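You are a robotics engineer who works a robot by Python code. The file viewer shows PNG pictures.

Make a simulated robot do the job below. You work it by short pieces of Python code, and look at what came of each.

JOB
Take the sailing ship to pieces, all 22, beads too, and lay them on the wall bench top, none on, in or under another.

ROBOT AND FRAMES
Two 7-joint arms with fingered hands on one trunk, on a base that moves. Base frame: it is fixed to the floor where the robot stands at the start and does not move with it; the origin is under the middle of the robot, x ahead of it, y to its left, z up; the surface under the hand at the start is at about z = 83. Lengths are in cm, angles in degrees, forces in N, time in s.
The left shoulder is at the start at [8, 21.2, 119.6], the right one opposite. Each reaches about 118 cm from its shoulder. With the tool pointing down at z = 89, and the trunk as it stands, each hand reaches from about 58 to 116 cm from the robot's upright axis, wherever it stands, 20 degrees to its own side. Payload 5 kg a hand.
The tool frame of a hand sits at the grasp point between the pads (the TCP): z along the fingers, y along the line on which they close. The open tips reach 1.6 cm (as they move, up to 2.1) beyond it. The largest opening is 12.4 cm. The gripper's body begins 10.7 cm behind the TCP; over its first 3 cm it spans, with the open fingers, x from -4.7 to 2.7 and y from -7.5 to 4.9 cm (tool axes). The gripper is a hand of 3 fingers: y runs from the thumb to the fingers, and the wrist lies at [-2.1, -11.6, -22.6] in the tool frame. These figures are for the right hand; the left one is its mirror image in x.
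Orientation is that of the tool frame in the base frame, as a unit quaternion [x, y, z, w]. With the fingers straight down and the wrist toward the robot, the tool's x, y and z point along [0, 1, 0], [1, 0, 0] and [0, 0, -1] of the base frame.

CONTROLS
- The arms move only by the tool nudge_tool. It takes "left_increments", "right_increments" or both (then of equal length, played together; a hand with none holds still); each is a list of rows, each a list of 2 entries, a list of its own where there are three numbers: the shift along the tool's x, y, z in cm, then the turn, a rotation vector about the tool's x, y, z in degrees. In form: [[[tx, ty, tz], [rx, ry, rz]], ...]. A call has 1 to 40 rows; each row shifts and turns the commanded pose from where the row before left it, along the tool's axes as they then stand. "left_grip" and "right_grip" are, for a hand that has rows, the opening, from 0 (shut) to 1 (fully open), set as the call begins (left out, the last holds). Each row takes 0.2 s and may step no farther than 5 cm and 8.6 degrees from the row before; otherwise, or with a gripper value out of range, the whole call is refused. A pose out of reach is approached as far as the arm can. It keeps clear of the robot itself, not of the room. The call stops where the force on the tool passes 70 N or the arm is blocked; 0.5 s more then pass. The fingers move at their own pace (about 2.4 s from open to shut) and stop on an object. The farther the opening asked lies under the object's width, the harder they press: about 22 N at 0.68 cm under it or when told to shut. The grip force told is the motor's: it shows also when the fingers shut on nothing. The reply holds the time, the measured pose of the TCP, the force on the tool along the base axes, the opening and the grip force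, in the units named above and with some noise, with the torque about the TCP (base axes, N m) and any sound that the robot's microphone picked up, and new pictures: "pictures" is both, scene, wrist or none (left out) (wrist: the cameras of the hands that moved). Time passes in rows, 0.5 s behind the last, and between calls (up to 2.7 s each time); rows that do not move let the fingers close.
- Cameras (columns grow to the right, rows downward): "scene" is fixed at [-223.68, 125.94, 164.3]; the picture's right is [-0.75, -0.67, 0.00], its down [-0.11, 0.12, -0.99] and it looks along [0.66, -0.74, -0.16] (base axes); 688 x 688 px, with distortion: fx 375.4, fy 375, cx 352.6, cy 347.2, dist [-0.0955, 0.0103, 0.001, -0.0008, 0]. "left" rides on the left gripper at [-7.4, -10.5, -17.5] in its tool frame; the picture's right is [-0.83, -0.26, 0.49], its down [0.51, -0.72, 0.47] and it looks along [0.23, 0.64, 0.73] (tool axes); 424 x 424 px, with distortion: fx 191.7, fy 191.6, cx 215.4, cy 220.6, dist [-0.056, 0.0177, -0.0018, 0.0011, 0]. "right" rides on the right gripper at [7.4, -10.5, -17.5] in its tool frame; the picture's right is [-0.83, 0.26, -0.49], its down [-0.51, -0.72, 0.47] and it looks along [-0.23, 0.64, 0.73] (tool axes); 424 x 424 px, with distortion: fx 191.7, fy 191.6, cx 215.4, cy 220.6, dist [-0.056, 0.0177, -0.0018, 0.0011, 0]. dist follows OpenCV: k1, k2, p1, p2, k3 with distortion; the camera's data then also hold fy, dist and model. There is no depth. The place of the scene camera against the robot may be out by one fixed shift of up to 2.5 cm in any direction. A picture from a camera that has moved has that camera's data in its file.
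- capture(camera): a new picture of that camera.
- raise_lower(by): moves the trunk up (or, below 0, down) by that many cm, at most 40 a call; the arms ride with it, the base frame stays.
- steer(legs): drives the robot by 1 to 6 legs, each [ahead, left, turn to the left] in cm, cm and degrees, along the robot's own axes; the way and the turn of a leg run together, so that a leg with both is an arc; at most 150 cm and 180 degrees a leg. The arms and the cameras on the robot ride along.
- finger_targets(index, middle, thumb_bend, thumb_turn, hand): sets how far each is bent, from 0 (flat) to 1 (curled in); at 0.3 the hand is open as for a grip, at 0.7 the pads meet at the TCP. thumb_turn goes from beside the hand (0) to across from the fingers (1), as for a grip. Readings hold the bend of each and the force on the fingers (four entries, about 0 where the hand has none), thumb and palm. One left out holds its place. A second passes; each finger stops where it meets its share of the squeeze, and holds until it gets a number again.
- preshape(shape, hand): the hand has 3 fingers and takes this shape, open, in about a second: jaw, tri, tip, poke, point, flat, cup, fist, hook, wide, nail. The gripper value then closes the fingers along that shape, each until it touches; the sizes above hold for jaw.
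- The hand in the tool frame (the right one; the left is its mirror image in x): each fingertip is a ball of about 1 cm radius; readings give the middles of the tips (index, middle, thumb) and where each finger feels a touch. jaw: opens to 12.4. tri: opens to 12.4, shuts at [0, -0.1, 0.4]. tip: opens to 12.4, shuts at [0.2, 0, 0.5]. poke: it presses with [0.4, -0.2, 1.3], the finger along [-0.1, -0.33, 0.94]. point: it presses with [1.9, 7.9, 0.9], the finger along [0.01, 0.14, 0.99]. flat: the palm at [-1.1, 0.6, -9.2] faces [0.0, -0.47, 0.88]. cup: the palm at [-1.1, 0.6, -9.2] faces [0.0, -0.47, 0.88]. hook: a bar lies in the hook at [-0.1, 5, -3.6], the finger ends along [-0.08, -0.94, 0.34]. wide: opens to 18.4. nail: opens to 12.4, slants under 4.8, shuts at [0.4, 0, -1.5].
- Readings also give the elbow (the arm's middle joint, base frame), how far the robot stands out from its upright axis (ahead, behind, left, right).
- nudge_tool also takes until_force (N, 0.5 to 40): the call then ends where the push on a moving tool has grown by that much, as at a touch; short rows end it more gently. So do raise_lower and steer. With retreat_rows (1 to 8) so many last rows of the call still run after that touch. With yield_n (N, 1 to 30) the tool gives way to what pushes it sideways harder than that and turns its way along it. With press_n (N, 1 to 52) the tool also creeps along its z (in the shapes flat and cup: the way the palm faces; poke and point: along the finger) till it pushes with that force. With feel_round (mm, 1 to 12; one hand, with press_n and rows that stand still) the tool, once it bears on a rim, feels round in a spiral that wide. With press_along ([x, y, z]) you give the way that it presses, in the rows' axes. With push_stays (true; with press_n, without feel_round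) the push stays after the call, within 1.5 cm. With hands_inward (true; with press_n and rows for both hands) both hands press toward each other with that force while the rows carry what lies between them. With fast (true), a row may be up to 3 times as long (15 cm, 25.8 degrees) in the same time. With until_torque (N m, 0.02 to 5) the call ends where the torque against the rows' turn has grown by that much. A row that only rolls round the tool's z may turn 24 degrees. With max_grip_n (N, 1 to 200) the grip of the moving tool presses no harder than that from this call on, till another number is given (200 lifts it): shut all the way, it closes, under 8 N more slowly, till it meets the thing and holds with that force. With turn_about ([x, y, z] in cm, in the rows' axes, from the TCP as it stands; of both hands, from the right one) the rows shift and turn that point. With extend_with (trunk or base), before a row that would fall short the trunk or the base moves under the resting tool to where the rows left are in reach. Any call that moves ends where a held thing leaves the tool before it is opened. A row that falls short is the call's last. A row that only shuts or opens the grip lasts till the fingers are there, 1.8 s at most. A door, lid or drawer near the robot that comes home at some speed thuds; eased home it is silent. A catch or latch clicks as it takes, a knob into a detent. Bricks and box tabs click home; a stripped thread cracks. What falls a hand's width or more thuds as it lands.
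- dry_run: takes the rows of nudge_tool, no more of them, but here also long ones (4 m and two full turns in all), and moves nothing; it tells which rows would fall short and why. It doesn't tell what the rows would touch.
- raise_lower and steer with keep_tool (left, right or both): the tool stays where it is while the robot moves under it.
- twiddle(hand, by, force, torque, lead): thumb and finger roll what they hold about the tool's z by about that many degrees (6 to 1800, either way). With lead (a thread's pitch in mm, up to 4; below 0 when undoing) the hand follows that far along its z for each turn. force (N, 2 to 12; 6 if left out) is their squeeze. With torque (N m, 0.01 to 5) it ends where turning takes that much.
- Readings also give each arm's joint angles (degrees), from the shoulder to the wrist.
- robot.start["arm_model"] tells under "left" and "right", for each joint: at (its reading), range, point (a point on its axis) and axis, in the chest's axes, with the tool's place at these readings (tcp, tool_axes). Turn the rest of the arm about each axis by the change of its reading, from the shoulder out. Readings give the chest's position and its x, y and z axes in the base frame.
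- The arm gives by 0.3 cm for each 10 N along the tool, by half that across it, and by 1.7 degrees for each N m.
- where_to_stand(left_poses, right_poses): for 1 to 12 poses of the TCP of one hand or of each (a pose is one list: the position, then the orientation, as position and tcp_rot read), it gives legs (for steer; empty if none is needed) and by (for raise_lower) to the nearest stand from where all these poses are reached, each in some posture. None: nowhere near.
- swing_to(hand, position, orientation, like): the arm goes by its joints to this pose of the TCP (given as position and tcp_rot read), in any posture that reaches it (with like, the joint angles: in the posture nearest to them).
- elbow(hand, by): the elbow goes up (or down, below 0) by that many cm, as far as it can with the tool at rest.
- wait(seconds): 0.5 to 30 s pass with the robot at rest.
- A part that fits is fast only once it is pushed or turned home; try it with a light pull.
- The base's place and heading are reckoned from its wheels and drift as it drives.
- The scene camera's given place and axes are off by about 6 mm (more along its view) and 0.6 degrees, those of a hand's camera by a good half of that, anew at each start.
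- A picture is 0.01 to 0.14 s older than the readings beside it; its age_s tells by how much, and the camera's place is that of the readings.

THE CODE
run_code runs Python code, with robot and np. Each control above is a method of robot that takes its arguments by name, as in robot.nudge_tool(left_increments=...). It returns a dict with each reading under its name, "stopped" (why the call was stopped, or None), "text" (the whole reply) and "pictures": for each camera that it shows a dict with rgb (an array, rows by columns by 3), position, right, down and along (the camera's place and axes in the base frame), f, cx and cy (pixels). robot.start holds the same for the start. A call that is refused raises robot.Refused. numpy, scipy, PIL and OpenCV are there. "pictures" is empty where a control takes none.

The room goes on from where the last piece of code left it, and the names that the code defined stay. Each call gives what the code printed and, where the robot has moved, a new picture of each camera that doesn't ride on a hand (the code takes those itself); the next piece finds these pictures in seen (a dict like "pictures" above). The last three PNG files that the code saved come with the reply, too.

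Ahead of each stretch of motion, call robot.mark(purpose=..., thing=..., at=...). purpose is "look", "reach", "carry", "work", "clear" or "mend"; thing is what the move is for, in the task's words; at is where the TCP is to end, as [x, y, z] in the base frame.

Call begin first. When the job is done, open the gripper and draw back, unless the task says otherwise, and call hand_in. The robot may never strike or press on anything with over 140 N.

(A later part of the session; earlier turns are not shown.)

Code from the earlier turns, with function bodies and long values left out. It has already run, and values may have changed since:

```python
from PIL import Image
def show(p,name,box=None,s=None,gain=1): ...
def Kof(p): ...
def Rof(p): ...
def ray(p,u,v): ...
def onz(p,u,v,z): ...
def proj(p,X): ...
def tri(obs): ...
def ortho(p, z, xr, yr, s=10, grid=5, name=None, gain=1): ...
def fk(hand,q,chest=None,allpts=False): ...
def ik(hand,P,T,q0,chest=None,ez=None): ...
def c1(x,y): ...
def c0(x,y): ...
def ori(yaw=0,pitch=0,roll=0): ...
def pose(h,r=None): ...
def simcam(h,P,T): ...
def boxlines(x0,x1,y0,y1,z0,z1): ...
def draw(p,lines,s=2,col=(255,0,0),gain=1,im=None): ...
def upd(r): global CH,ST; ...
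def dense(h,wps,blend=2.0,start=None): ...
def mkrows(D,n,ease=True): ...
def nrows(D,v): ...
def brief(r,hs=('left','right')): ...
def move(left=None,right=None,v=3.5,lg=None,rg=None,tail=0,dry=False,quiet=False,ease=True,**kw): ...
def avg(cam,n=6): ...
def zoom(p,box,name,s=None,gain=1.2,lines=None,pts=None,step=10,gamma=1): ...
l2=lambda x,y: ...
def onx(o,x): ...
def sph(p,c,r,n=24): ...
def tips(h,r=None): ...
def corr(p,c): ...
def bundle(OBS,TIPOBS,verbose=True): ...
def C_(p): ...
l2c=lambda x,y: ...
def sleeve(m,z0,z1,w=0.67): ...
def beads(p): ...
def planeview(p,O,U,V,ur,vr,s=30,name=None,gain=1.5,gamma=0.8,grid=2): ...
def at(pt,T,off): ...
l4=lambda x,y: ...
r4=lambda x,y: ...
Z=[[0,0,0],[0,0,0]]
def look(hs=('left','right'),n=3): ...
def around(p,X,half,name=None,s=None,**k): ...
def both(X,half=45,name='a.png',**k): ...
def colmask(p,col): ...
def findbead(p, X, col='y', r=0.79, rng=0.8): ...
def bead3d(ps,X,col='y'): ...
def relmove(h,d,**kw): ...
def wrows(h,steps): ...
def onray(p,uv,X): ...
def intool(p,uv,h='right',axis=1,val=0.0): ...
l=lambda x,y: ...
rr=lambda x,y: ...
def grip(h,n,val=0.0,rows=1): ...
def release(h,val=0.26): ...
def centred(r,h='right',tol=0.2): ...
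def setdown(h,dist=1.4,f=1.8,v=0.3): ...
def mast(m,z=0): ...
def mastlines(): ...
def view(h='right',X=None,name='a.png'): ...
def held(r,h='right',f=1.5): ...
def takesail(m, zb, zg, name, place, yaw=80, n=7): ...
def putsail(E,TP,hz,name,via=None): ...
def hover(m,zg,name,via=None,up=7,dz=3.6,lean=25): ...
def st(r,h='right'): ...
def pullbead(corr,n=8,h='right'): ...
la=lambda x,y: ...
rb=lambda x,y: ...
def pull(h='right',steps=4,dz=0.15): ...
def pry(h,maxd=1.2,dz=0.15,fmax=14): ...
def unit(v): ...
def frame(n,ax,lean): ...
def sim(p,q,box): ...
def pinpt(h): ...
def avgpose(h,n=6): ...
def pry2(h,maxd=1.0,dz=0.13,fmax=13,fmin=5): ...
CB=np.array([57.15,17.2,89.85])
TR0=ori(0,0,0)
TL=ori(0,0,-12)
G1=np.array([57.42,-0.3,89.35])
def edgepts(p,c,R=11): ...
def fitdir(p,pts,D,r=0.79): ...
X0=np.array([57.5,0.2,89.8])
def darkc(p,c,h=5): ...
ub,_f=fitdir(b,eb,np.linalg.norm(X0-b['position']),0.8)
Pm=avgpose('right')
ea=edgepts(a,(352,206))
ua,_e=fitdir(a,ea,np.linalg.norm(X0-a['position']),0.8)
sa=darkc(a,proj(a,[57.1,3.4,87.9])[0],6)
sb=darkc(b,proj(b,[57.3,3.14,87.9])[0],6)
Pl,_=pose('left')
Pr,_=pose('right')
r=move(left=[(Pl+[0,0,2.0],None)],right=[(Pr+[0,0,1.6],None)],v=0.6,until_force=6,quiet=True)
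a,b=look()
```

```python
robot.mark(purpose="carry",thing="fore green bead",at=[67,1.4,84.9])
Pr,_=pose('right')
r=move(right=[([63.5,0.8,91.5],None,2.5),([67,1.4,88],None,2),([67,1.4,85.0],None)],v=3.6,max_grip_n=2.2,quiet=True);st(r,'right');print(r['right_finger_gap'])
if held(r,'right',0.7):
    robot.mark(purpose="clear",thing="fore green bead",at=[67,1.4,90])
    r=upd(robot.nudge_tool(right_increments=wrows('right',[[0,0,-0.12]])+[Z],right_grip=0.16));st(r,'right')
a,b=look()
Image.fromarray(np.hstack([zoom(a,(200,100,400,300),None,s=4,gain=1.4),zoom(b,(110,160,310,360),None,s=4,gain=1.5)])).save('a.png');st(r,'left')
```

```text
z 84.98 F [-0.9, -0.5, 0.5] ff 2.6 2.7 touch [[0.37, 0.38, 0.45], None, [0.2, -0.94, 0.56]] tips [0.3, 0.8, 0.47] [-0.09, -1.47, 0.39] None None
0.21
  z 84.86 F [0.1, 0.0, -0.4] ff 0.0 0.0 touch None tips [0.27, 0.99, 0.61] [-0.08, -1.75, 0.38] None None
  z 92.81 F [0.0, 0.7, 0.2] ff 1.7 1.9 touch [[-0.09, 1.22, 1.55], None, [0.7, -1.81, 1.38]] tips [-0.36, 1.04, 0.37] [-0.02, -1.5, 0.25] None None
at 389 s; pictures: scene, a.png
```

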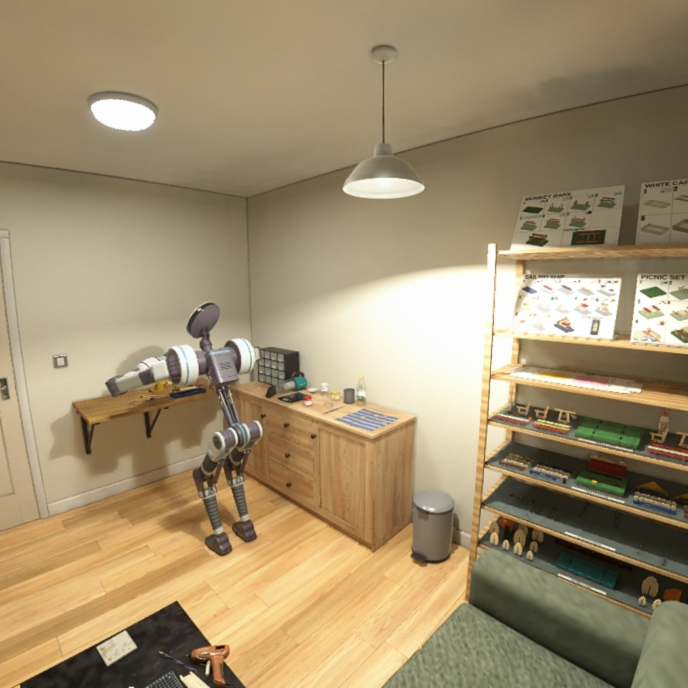

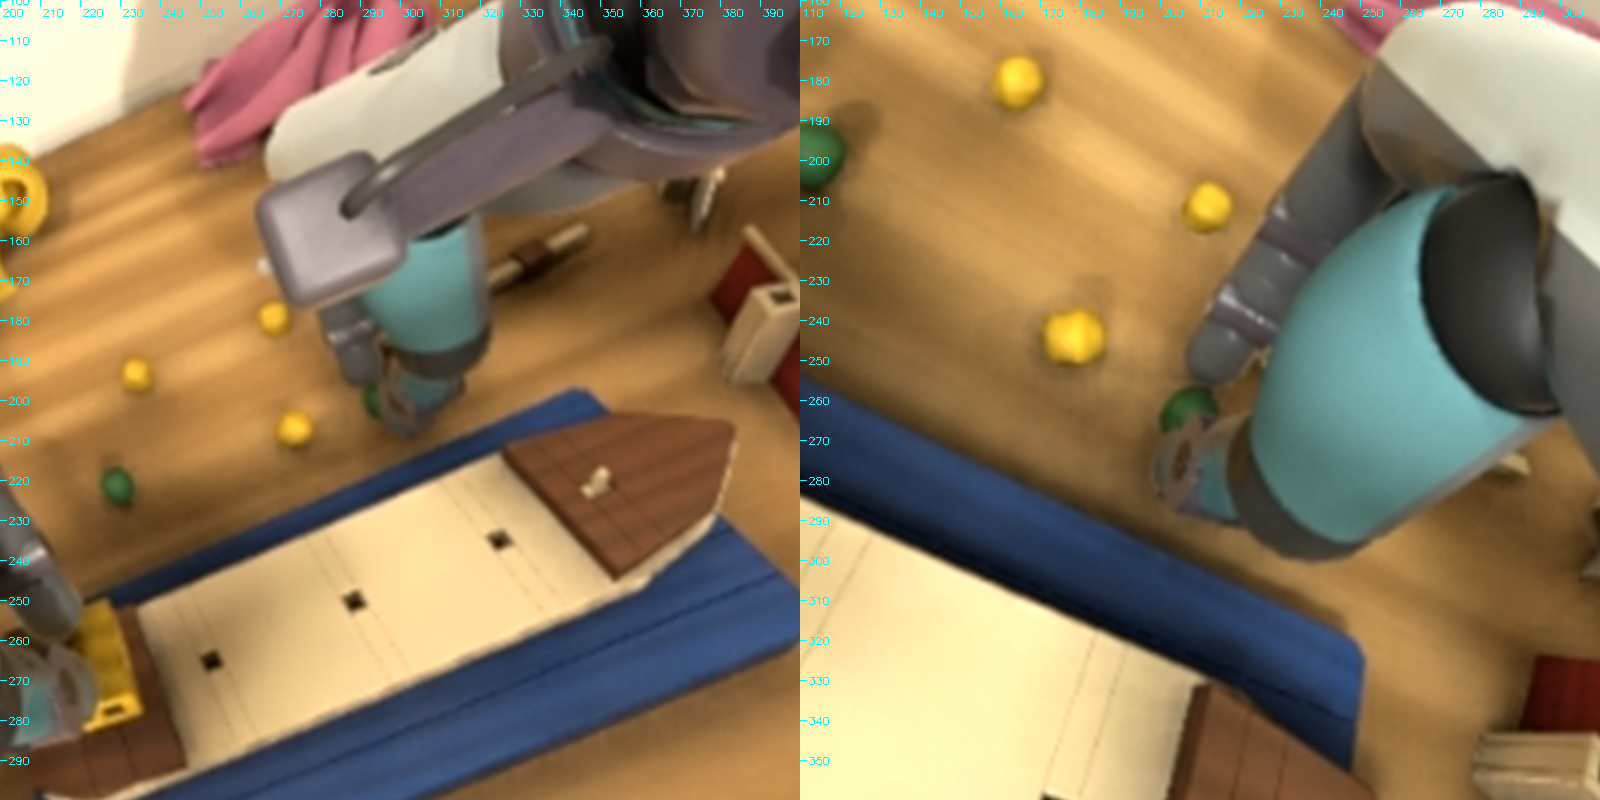

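```python
EC=np.array([67.8,21,85.7])
robot.mark(purpose="carry",thing="cabin",at=list(map(float,EC)))
Pl,Tl=pose('left');Pr,_=pose('right')
r=move(left=[(Pl+[0,0,1.5],None,0.6),([62,19,94.4],None,2),([67.8,21,91],None,2.5),(EC+[0,0,1.3],None)],right=[(Pr+[0,0,4],None,1.5),([63,0.5,93],None,2),([57.5,-0.5,92.3],TR0)],v=2.0,quiet=True);st(r,'left');brief(r,['right'])
if held(r,'left',0.7):
    r=setdown('left',1.4,f=1.8,v=0.28)
a,b=look()
Image.fromarray(np.hstack([around(a,pinpt('left'),55,s=7,gain=1.6)[:750],ortho(b,88.55,(53,62),(-5,5),s=84,grid=1,gain=1.7)[:750]])).save('a.png')
```

```text
z 87.26 F [0.6, 0.5, -1.2] ff 1.7 1.9 touch [[0.01, 1.15, 1.5], None, [0.57, -1.86, 1.38]] tips [-0.36, 1.04, 0.37] [-0.02, -1.5, 0.25] None None
right pos [57.28, -0.41, 92.35] F [0.3, 0.7, 0.3] M [-0.01, -0.02, 0.01] gap 1.78 gf 0.0 ff [0.0, 0.0, 0.1, 0.0, 0.0, 0.1] elb [19.66, -38.23, 116.36]
{'left_touch': [[0.01, 1.15, 1.5], None, [0.57, -1.86, 1.38]], "left joints allow a turn about the tool's z of": [200.0, -130.0], "right joints allow a turn about the tool's z of": [110.0, -220.0]}
left pos [67.84, 21.04, 85.7] F [0.3, -0.2, -0.1] M [0.01, 0.04, -0.03] gap 0.85 gf 3.6 ff [1.7, 0.0, 0.0, 0.0, 1.9, 0.1] elb [29.67, 62.75, 103.53]
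{'left_touch': [[-0.02, 1.2, 1.49], None, [0.59, -1.85, 1.39]], "left joints allow a turn about the tool's z of": [190.0, -130.0]}
at 393 s; pictures: scene, a.png
```

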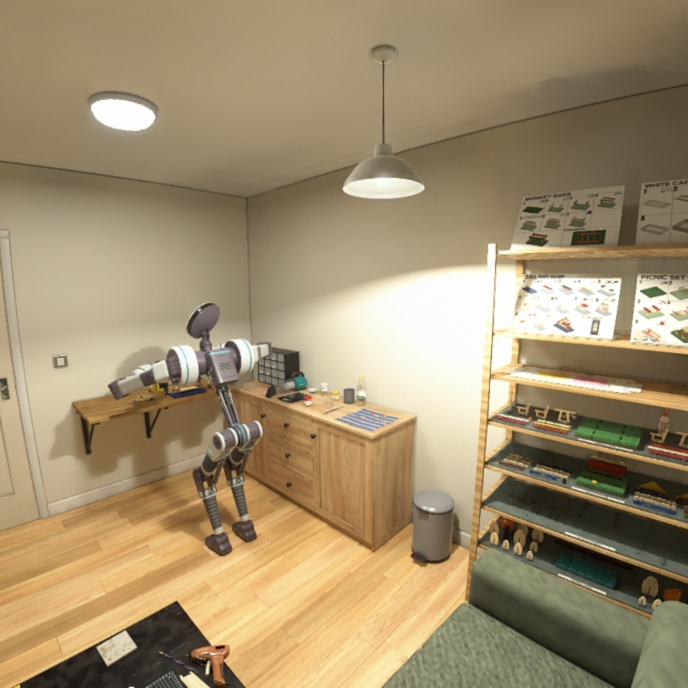

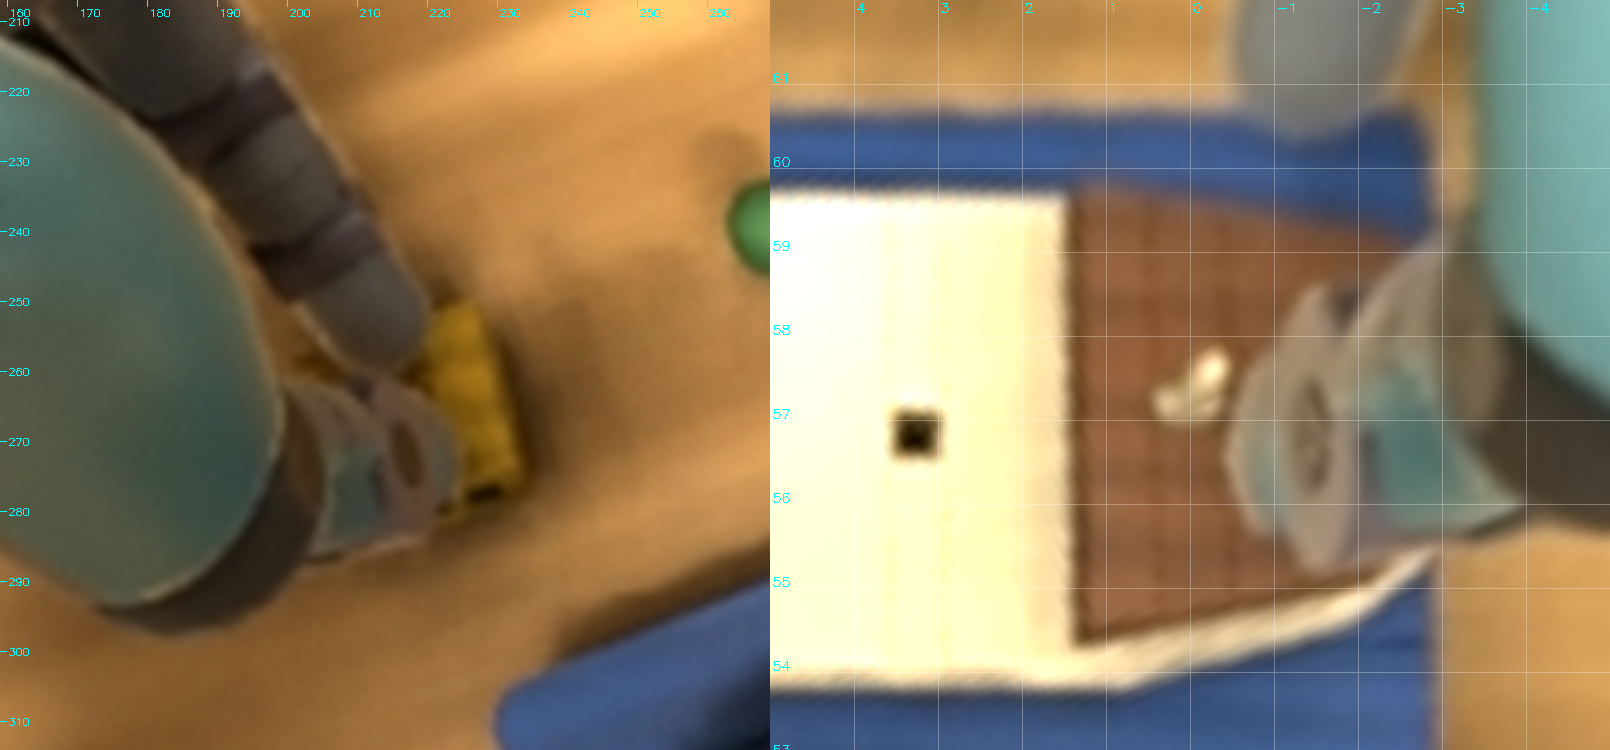

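```python
robot.mark(purpose="clear",thing="cabin",at=[67.8,21,91])
r=upd(robot.nudge_tool(left_increments=[Z]*2,right_increments=[Z]*2,left_grip=0.33,right_grip=0.3));st(r,'left')
robot.mark(purpose="reach",thing="fore deck and aft deck",at=[57.3,-0.5,89.95])
Pl,Tl=pose('left')
for k in range(2):
    Pl,Tl=pose('left')
    r=move(left=[([Pl[0],Pl[1],90.5],None,2),([63,19,93.7],None,2),([57.3,17.6,92.8],TL)],right=[([57.3,-0.5,90.6],TR0)],v=2.6,quiet=True)
    if not r['stopped']: break
brief(r)
a,b=look()
Image.fromarray(np.hstack([ortho(a,88.55,(52,72),(12,25),s=42,grid=1,gain=1.6)[:750],ortho(b,88.55,(53,62),(-5,5),s=84,grid=1,gain=1.7)[:750]])).save('a.png')
```

```text
z 85.74 F [0.3, 0.9, 0.3] ff 0.1 0.3 touch None tips [-0.06, 3.01, 0.48] [0.03, -3.07, 0.2] None None
left pos [57.28, 17.67, 92.69] F [0.5, -0.5, -0.7] M [0.01, 0.0, 0.04] gap 4.38 gf 0.1 ff [0.0, 0.0, 0.0, 0.1, 0.1, 0.0] elb [29.76, 64.61, 105.05]
right pos [57.51, -0.59, 90.63] F [-0.2, 0.4, 0.6] M [0.0, -0.01, -0.04] gap 3.2 gf 0.1 ff [0.0, 0.0, 0.0, 0.0, 0.1, 0.0] elb [19.53, -38.46, 115.45]
{"left joints allow a turn about the tool's z of": [230.0, -110.0], "right joints allow a turn about the tool's z of": [110.0, -220.0]}
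at 401 s; pictures: scene, a.png
```

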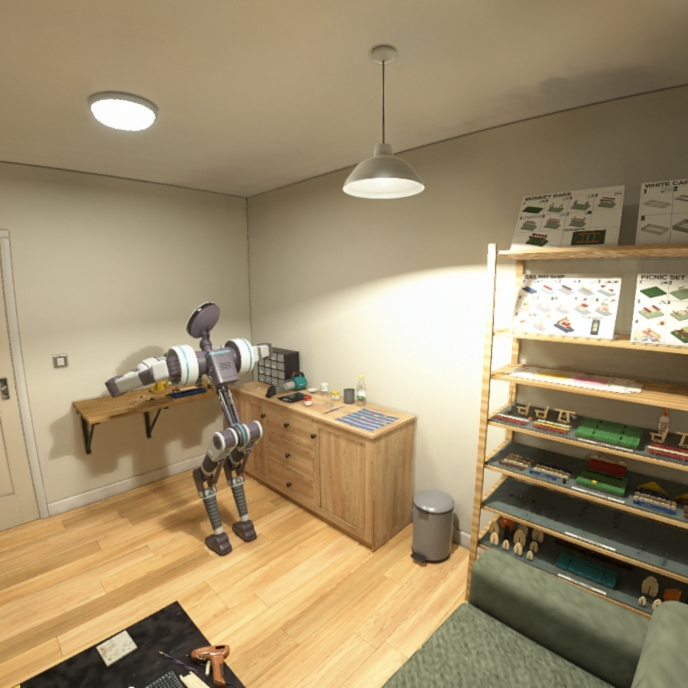

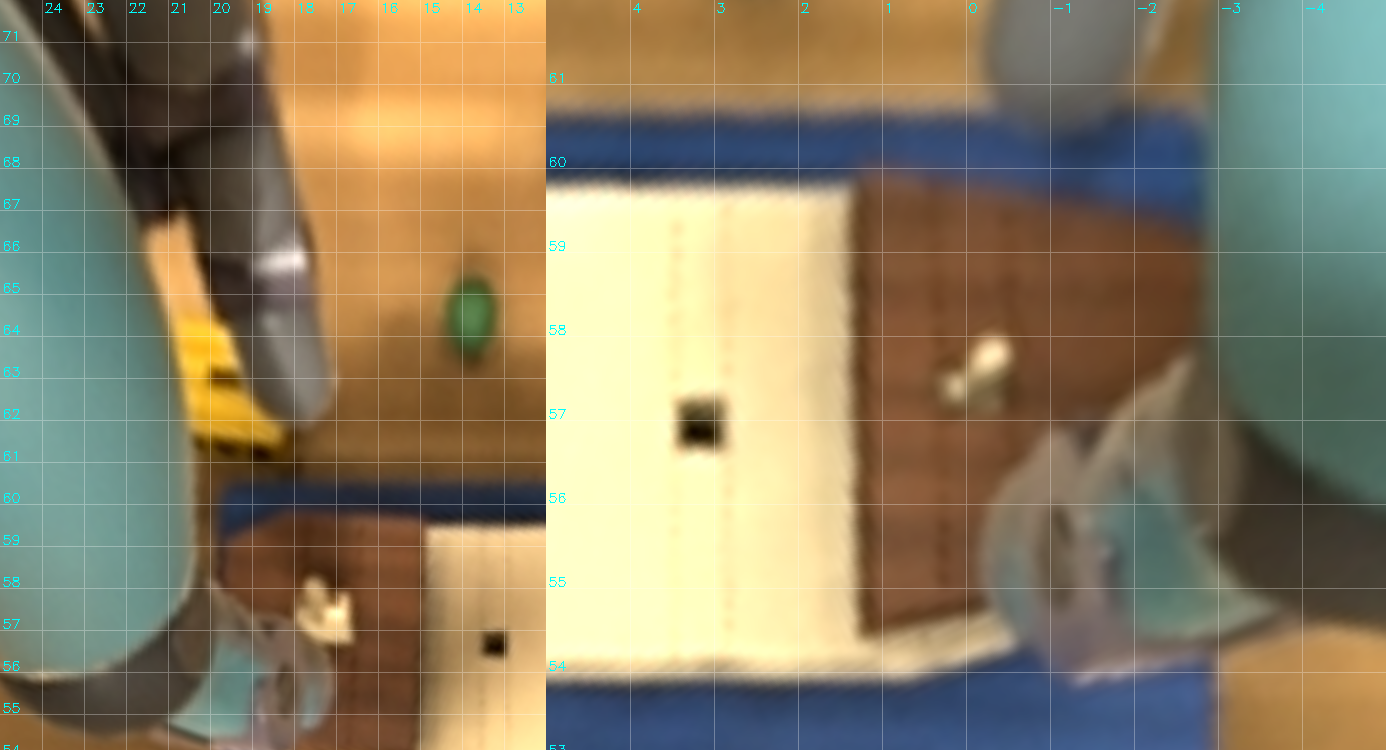

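```python
r=move(left=[([57.15,17.7,89.95],TL)],right=[([57.42,-0.55,89.95],TR0)],v=0.7,until_force=3)
r=upd(robot.nudge_tool(left_increments=[Z]*5,right_increments=[Z]*5,left_grip=0,right_grip=0,max_grip_n=4));brief(r)
if not (held(r,'left',1) and held(r,'right',1)): r=upd(robot.nudge_tool(left_increments=[Z]*3,right_increments=[Z]*3));brief(r)
for h in ('left','right'):
    P,T=pose(h);print(h,'touch',[(P+T@np.array(t)).round(2) for t in (r.get(h+'_touch') or []) if t])
if held(r,'left',1) and held(r,'right',1):
    robot.mark(purpose="carry",thing="fore deck and aft deck",at=[77,-5,85.4])
    Pl,_=pose('left');Pr,_=pose('right')
    r=move(left=[(Pl+[0,0,2.0],None)],right=[(Pr+[0,0,1.2],None)],v=0.5,until_force=4,quiet=True);st(r,'right');st(r,'left')
a,b=look()
Image.fromarray(np.hstack([around(a,pinpt('left'),45,s=8,gain=1.6)[:720],around(b,pinpt('right'),45,s=8,gain=1.6)[:720]])).save('a.png')
```

```text
left pos [57.04, 17.49, 90.04] F [-0.2, 0.1, -0.3] M [-0.01, -0.01, -0.02] gap 4.38 gf 0.1 ff [0.0, 0.0, 0.1, 0.0, 0.1, 0.0] elb [28.71, 64.65, 103.59]
right pos [57.09, -0.53, 89.92] F [0.6, -0.2, 0.1] M [0.01, -0.01, -0.01] gap 3.22 gf 0.0 ff [0.0, 0.1, 0.0, 0.0, 0.3, 0.0] elb [19.61, -38.64, 115.2]
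{"left joints allow a turn about the tool's z of": [230.0, -100.0], "right joints allow a turn about the tool's z of": [110.0, -220.0]}
left pos [57.06, 17.49, 90.07] F [1.4, 0.3, 0.4] M [0.01, -0.01, 0.0] gap 3.3 gf 4.3 ff [2.9, 0.1, 0.0, 0.1, 1.9, 0.0] elb [28.71, 64.65, 103.59]
right pos [57.09, -0.54, 89.89] F [-0.1, -0.7, 1.4] M [0.03, -0.02, -0.02] gap 2.28 gf 3.0 ff [3.7, 0.0, 0.0, 0.1, 3.0, 0.0] elb [19.61, -38.64, 115.2]
{'left_mean force': [0.38, 0.3, -0.06], 'left_touch': [[0.56, 2.58, 1.51], None, [0.83, -2.96, 1.49]], 'right_mean force': [0.11, -0.34, 1.78], 'right_touch': [[0.27, 2.09, 1.52], None, [0.27, -2.57, 1.56]], "left joints allow a turn about the tool's z of": [230.0, -100.0], "right joints allow a turn about the tool's z of": [110.0, -220.0]}
left touch [array([59.65, 17.73, 88.49]), array([54.11, 17.99, 88.43])]
right touch [array([59.19, -0.26, 88.38]), array([54.53, -0.28, 88.32])]
  z 90.07 F [-0.9, 0.3, 0.5] ff 1.8 3.0 touch [[0.15, 2.2, 1.55], None, [-0.28, -2.54, 1.5]] tips [0.2, 1.81, 0.64] [0.06, -2.17, 0.29] None stopped in row 4 (left hand): the held thing left the tool; the commanded pose is now the measured one
  z 90.6 F [0.0, -0.6, 0.4] ff 0.1 0.0 touch None tips [-0.19, 1.86, 0.38] [-0.11, -2.29, 0.26] None stopped in row 4 (left hand): the held thing left the tool; the commanded pose is now the measured one
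at 406 s; pictures: scene, a.png
```

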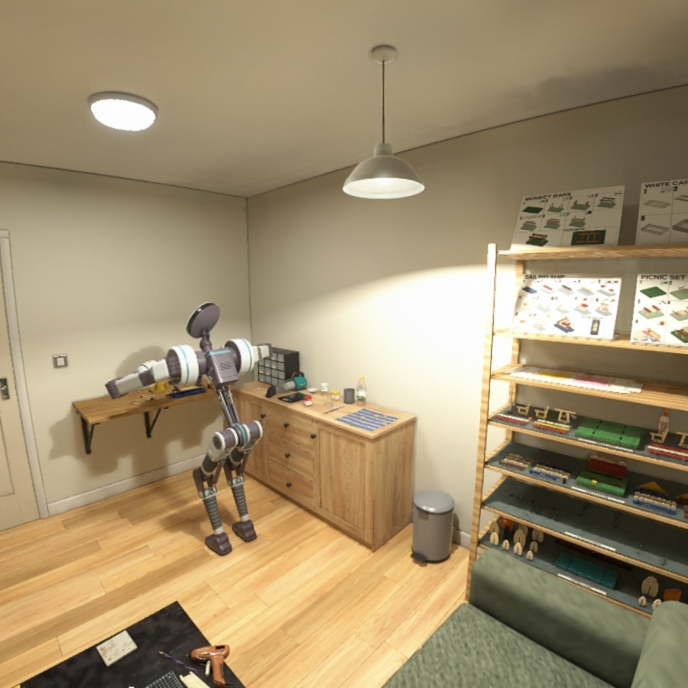

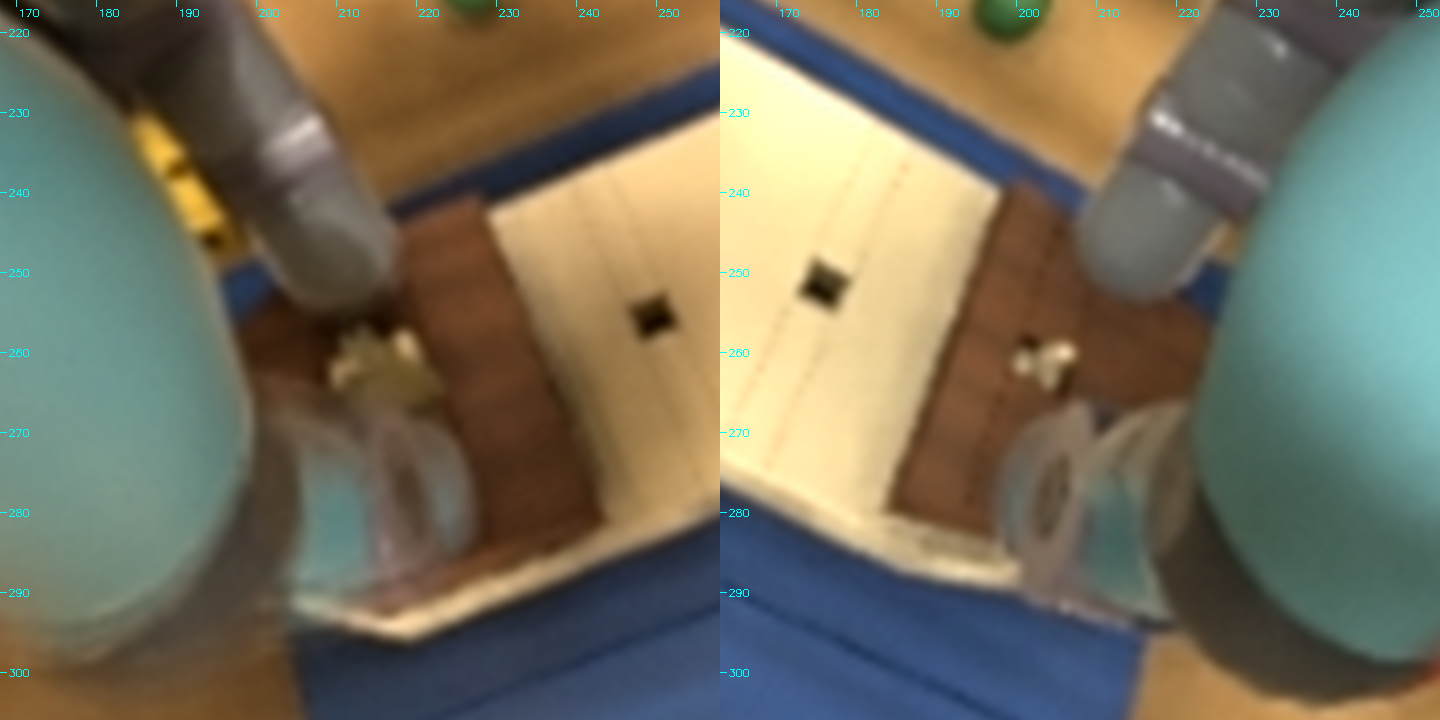

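```python
robot.mark(purpose="mend",thing="aft deck",at=[57.1,16.8,89.8])
for k in range(2):
    Pl,_=pose('left');Pr,_=pose('right')
    r=move(left=[([57.1,16.9,90.6],TL)],right=[([Pr[0],Pr[1],92.2],None)],v=0.4,lg=0.37,quiet=True,tail=1)
    if not r['stopped']: break
st(r,'right');st(r,'left');print(r['left_finger_gap'])
r=move(left=[([57.1,16.85,89.78],TL)],v=0.3,until_force=3);print(avgpose('left'));st(r,'right')
a,b=look()
Image.fromarray(np.hstack([around(a,pinpt('left'),45,s=8,gain=1.6)[:720],around(b,pinpt('right'),45,s=8,gain=1.6)[:720]])).save('a.png')
```

```text
z 92.16 F [-0.1, -0.1, -0.3] ff 2.4 2.3 touch [[0.3, 2.18, 1.59], None, [-0.39, -2.39, 1.51]] tips [0.2, 1.81, 0.64] [0.06, -2.17, 0.29] None None
  z 90.67 F [0.7, -0.4, -0.4] ff 0.1 0.1 touch None tips [-0.08, 3.16, 0.45] [-0.03, -3.26, 0.23] None None
4.45
STOPPED: stopped in row 6 (right hand): the held thing left the tool; the commanded pose is now the measured one
left pos [57.07, 16.87, 89.9] F [0.3, -0.9, 0.0] M [0.0, -0.02, -0.01] gap 4.53 gf 0.0 ff [0.0, 0.0, 0.0, 0.0, 0.0, 0.0] elb [29.07, 64.05, 103.69]
{"left joints allow a turn about the tool's z of": [230.0, -100.0], 'stopped in row 6 (right hand)': 'the held thing left the tool; the commanded pose is now the measured one'}
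[57.02 16.95 89.72]
  z 92.15 F [0.6, -0.9, 0.5] ff 0.1 0.0 touch None tips [0.27, 1.22, 0.57] [0.01, -1.61, 0.29] None stopped in row 6 (right hand): the held thing left the tool; the commanded pose is now the measured one
at 411 s; pictures: scene, a.png
```

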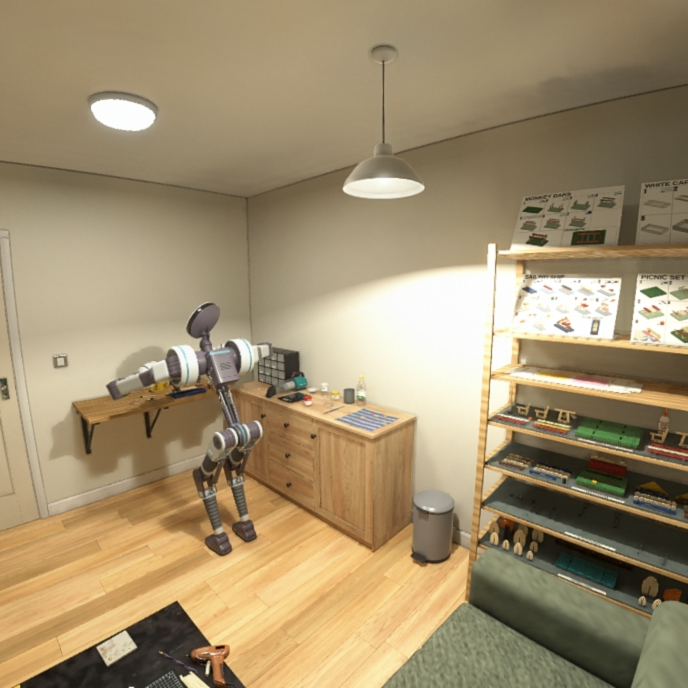

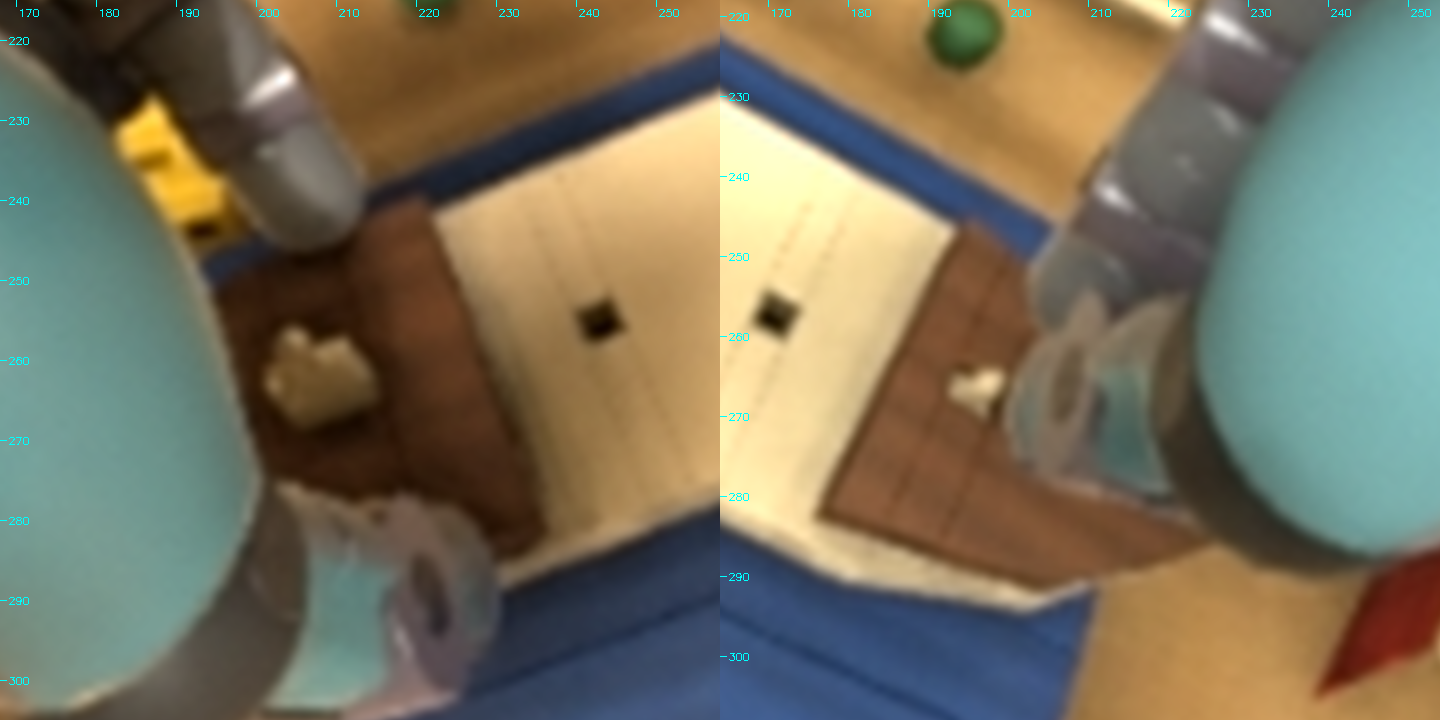

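```python
robot.mark(purpose="reach",thing="aft deck",at=[57.1,16.85,89.75])
Pr,_=pose('right')
r=move(left=[(pose('left')[0]+[0,0,-0.08],None)],right=[(Pr+[0,0,3],None,2),([58,-7,99],ori(0,0,15))],v=2.2,rg=0.4,quiet=True);brief(r)
r=grip('left',6)
if not held(r,'left',1.5): r=upd(robot.nudge_tool(left_increments=[Z]*2));st(r,'left')
P,T=pose('left');print('touch',[(P+T@np.array(t)).round(2) for t in (r.get('left_touch') or []) if t])
a=look(['left'])[0];around(a,pinpt('left'),45,'a.png',s=8,gain=1.6)
```

```text
left pos [57.07, 16.88, 89.95] F [0.2, -0.1, -0.3] M [0.02, -0.04, 0.01] gap 4.53 gf 0.1 ff [0.3, 0.0, 0.0, 0.1, 0.1, 0.1] elb [29.14, 64.2, 103.97]
right pos [57.97, -7.08, 99.16] F [0.0, -0.4, -0.5] M [0.01, 0.03, 0.03] gap 4.73 gf 0.1 ff [0.0, 0.1, 0.0, 0.0, 0.0, 0.0] elb [12.56, -43.52, 117.55]
{"left joints allow a turn about the tool's z of": [230.0, -100.0], "right joints allow a turn about the tool's z of": [130.0, -200.0]}
left pos [57.06, 16.88, 89.95] F [0.0, -0.4, 1.4] M [0.01, 0.04, -0.01] gap 3.84 gf 0.0 ff [0.1, 0.1, 0.0, 0.0, 1.3, 0.1] elb [28.85, 64.25, 103.93]
{'left_mean force': [0.0, 0.19, 0.2], 'left_touch': [None, None, [0.15, -2.67, 1.3]], 'right_mean force': [-0.09, -0.06, 0.26], "left joints allow a turn about the tool's z of": [230.0, -100.0]}
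[[-0.15, 3.18, 0.54], [1.17, -0.4, -5.75], [-0.06, -2.65, 0.3]]
  z 89.81 F [-0.6, -0.7, 1.7] ff 5.0 4.9 touch [[0.48, 2.82, 1.39], None, [0.85, -2.76, 1.51]] tips [-0.1, 2.75, 0.49] [0.04, -2.62, 0.31] None None
touch [array([59.85, 17.04, 88.35]), array([54.27, 17.38, 88.16])]
at 414 s; pictures: scene, a.png
```

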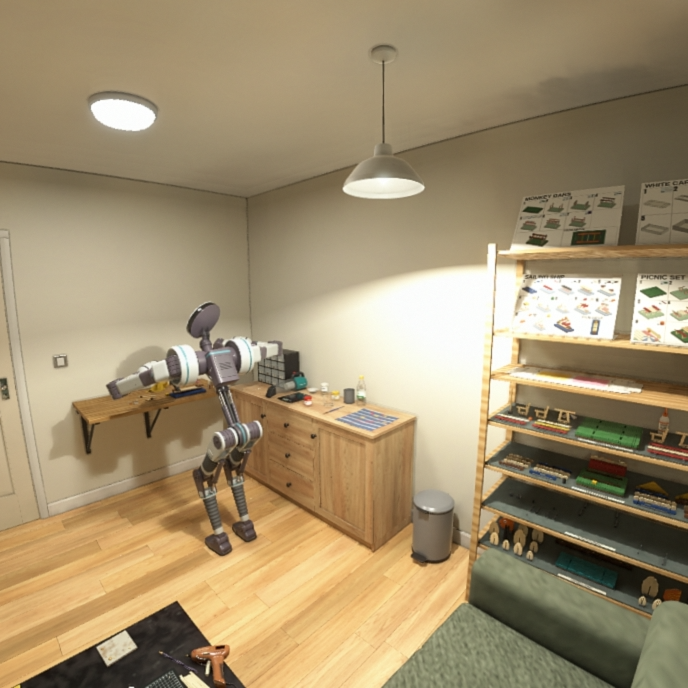

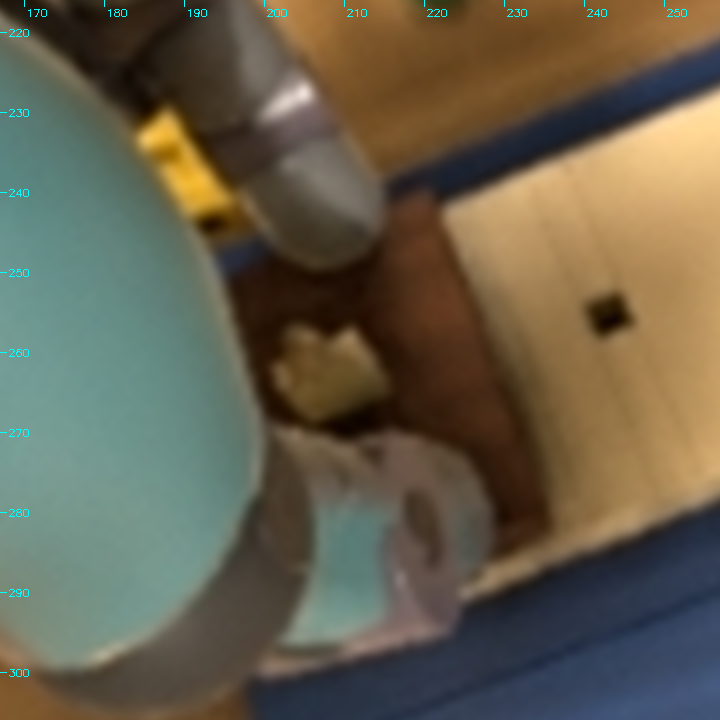

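```python
EA=np.array([54.5,27.0,85.35])
robot.mark(purpose="carry",thing="aft deck",at=list(map(float,EA)))
Pl,_=pose('left')
r=move(left=[(Pl+[0,0,3.6],None)],v=0.9,quiet=True,until_force=5);st(r,'left')
if held(r,'left',1.5):
    r=move(left=[([55,25.5,93.3],None,3),(EA+[0,0,3],None,1.5),(EA+[0,0,0.3],None)],v=3.2,quiet=True);st(r,'left')
    if held(r,'left',1.5):
        r=setdown('left',0.45,f=2,v=0.23)
        robot.mark(purpose="clear",thing="aft deck",at=list(map(float,EA+[0,0,6])))
        r=release('left',0.42)
a,b=look()
Image.fromarray(np.hstack([around(a,pinpt('left'),70,s=6,gain=1.6)[:840],around(b,np.array([56,16,87]),70,s=6,gain=1.3)[:840]])).save('a.png')
```

```text
z 93.24 F [0.7, -0.5, 0.9] ff 4.5 4.5 touch [[0.6, 2.77, 1.52], None, [0.74, -2.77, 1.59]] tips [-0.1, 2.75, 0.49] [-0.02, -2.46, 0.29] None None
  z 85.67 F [-0.6, 0.6, -0.5] ff 4.2 4.3 touch [[0.59, 2.76, 1.45], None, [0.77, -2.78, 1.46]] tips [-0.1, 2.75, 0.49] [-0.02, -2.46, 0.29] None None
left pos [54.59, 27.02, 85.22] F [0.2, -0.4, -0.2] M [-0.04, 0.01, -0.01] gap 3.29 gf 6.4 ff [4.3, 0.0, 0.0, 0.0, 4.5, 0.1] elb [22.15, 73.06, 102.88]
{'left_touch': [[0.55, 2.95, 1.47], None, [0.76, -2.72, 1.42]], "left joints allow a turn about the tool's z of": [230.0, -110.0]}
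at 420 s; pictures: scene, a.png
```

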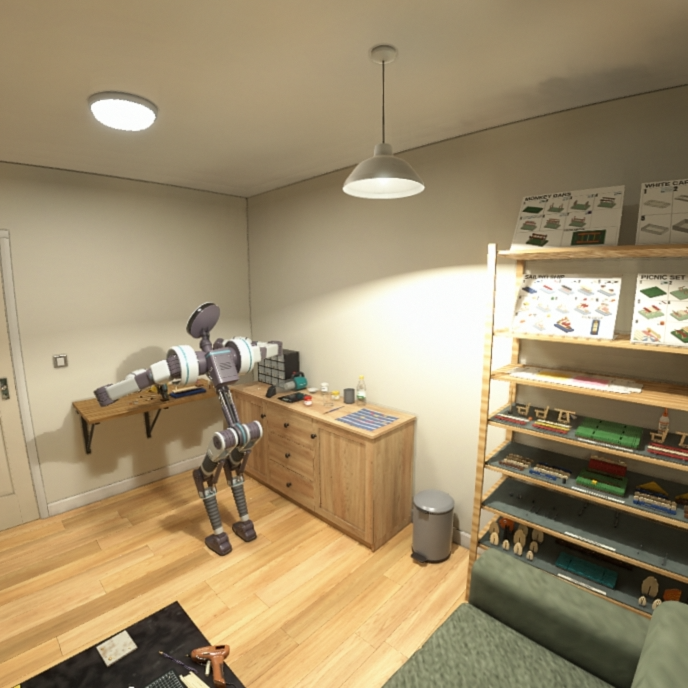

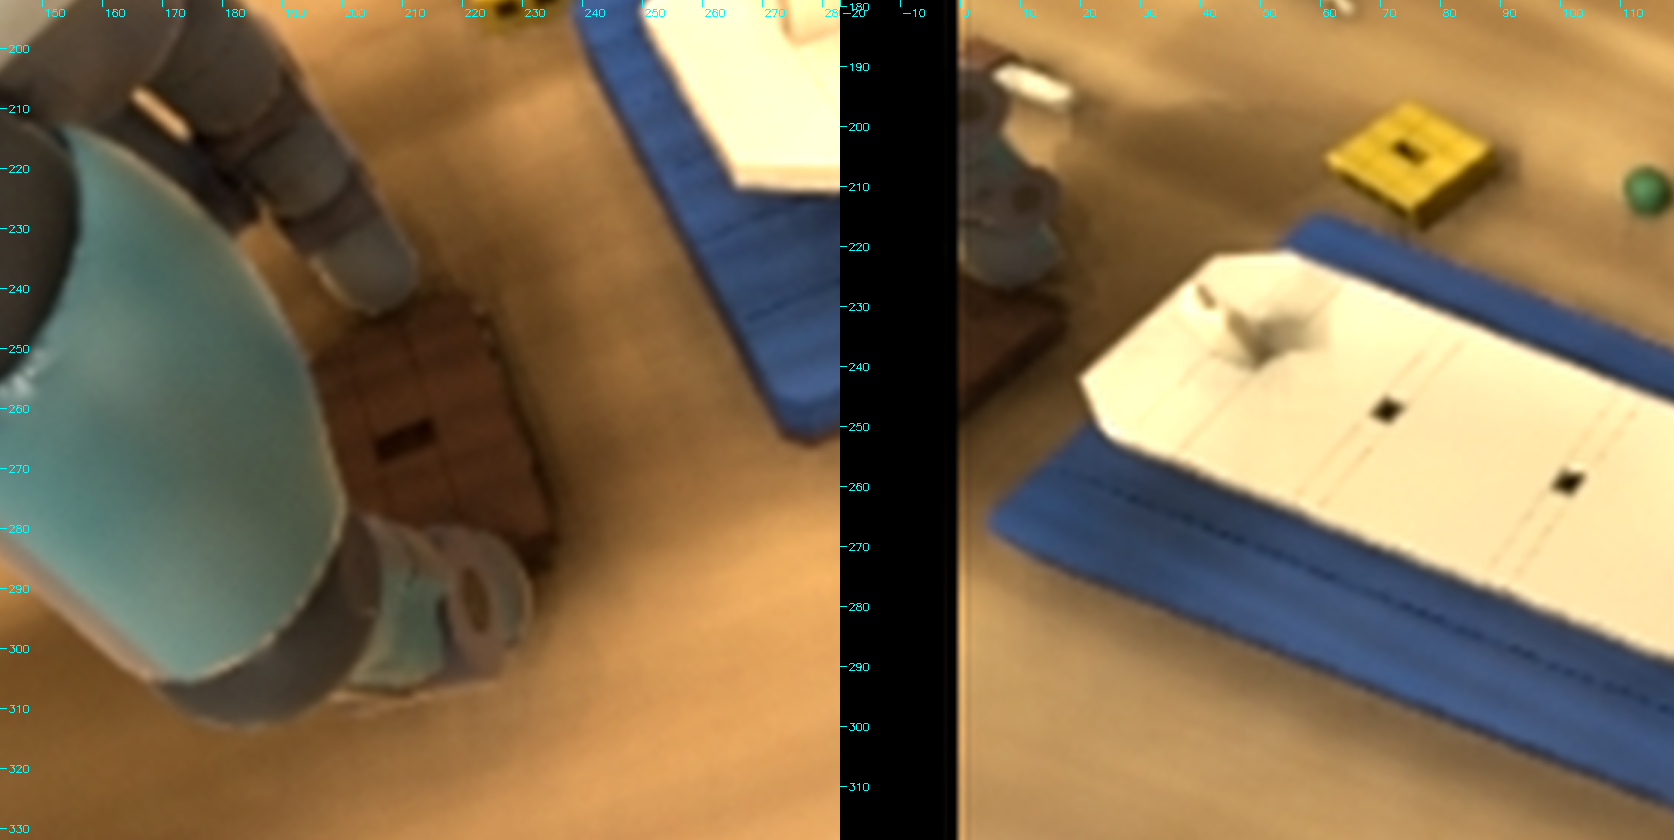

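```python
TB=ori(0,0,0)
robot.mark(purpose="reach",thing="light deck",at=[57.2,8,87.9])
Pl,_=pose('left')
r=move(left=[(Pl+[0,0,6.5],None,3),([56,17,95],None,3),([57.2,8,93],TB)],v=3.4)
r=upd(robot.preshape(shape='jaw',hand='left'));print(r['left_fingertips'],r['left_finger_gap'])
a,b=look()
Image.fromarray(np.vstack([ortho(a,87.9,(50,64),(-7,23),s=40,grid=2,gain=1.2),ortho(b,87.9,(50,64),(-7,23),s=40,grid=2,gain=1.2)])).save('a.png')
```

```text
left pos [57.37, 7.95, 93.04] F [-0.4, 0.1, 0.7] M [0.04, -0.02, -0.01] gap 5.2 gf 0.1 ff [0.0, 0.0, 0.0, 0.0, 0.0, 0.1] elb [35.07, 52.28, 107.63]
{"left joints allow a turn about the tool's z of": [230.0, -110.0]}
[[-0.83, 7.01, 0.31], [1.59, 6.39, 0.54], [0.04, -7.03, 0.23]] 10.98
at 426 s; pictures: scene, a.png
```

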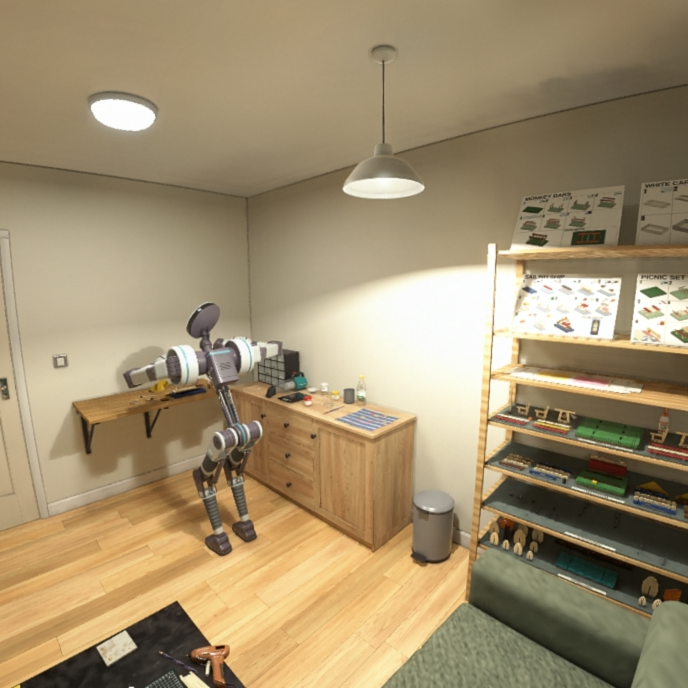

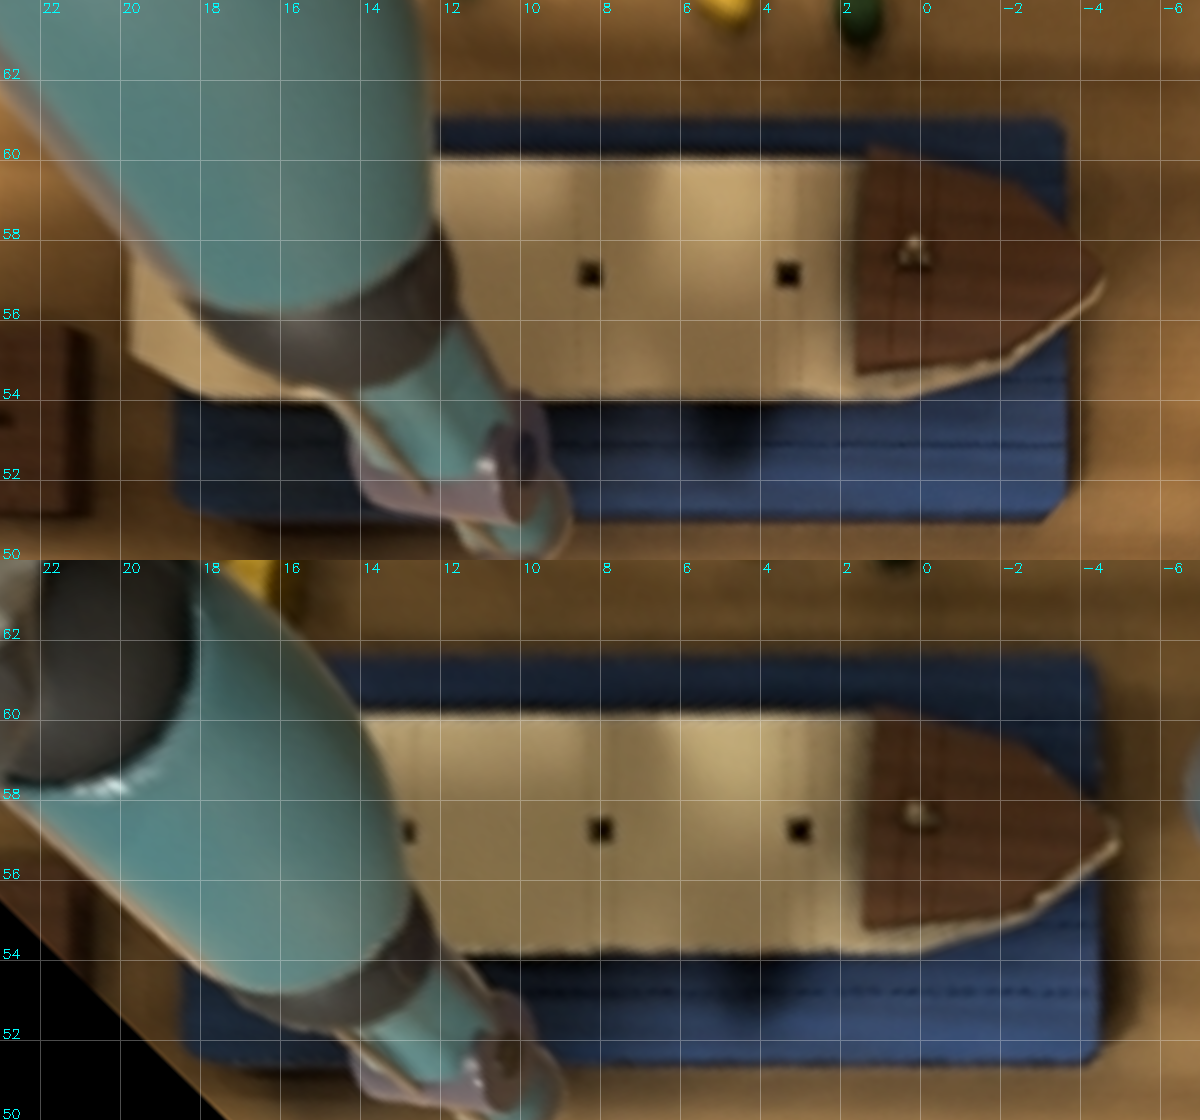

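```python
r=move(left=[([57.25,7.1,87.9],TB)],v=1.0,lg=0.6,until_force=4)
r=grip('left',14)
if not held(r,'left',2): r=upd(robot.nudge_tool(left_increments=[Z]*3));brief(r,['left'])
P,T=pose('left');print('touch',[(P+T@np.array(t)).round(2) for t in (r.get('left_touch') or []) if t])
if r['left_finger forces'][4]>4:
    robot.mark(purpose="carry",thing="light deck with the fore deck on it",at=[52.5,56.5,84.9])
    r=move(left=[(P+[0,0,2.0],None)],v=0.6,until_force=3.5);print(r['left_fingertips'])
a,b=look()
Image.fromarray(np.hstack([around(a,np.array([57,5,88]),90,s=4,gain=1.6)[:720],around(b,np.array([57,7,87]),90,s=4,gain=1.6)[:720]])).save('a.png')
```

```text
left pos [57.03, 6.99, 87.91] F [-0.3, 0.1, -0.1] M [-0.02, -0.02, 0.0] gap 7.54 gf 0.0 ff [0.0, 0.0, 0.0, 0.0, 0.1, 0.1] elb [34.82, 51.68, 105.23]
{"left joints allow a turn about the tool's z of": [220.0, -70.0]}
left pos [57.02, 6.98, 87.9] F [-0.1, -0.2, -0.3] M [0.0, 0.0, 0.0] gap 4.84 gf 14.3 ff [8.3, 3.9, 0.0, 0.0, 11.9, 0.1] elb [34.82, 51.68, 105.23]
{'left_mean force': [0.29, 0.21, 0.15], 'left_touch': [[-0.76, 2.79, 0.52], [1.49, 2.83, 0.48], [0.01, -2.97, 0.23]], 'right_mean force': [0.0, -0.04, -0.22], "left joints allow a turn about the tool's z of": [220.0, -70.0]}
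[[-0.84, 3.11, 0.56], [1.52, 3.3, 0.48], [-0.04, -3.41, 0.39]]
touch [array([59.81,  6.22, 87.38]), array([59.85,  8.47, 87.43]), array([54.05,  6.99, 87.67])]
left pos [56.92, 6.96, 89.87] F [0.4, 0.3, -1.7] M [-0.02, -0.05, -0.01] gap 4.76 gf 14.0 ff [8.4, 4.2, 0.0, 0.0, 12.3, 0.1] elb [35.17, 51.76, 106.44]
{'left_touch': [[-0.85, 2.74, 0.53], [1.41, 2.82, 0.56], [-0.09, -3.02, 0.32]], "left joints allow a turn about the tool's z of": [230.0, -70.0]}
[[-0.91, 3.18, 0.53], [1.52, 3.3, 0.48], [-0.11, -3.38, 0.31]]
at 434 s; pictures: scene, a.png
```

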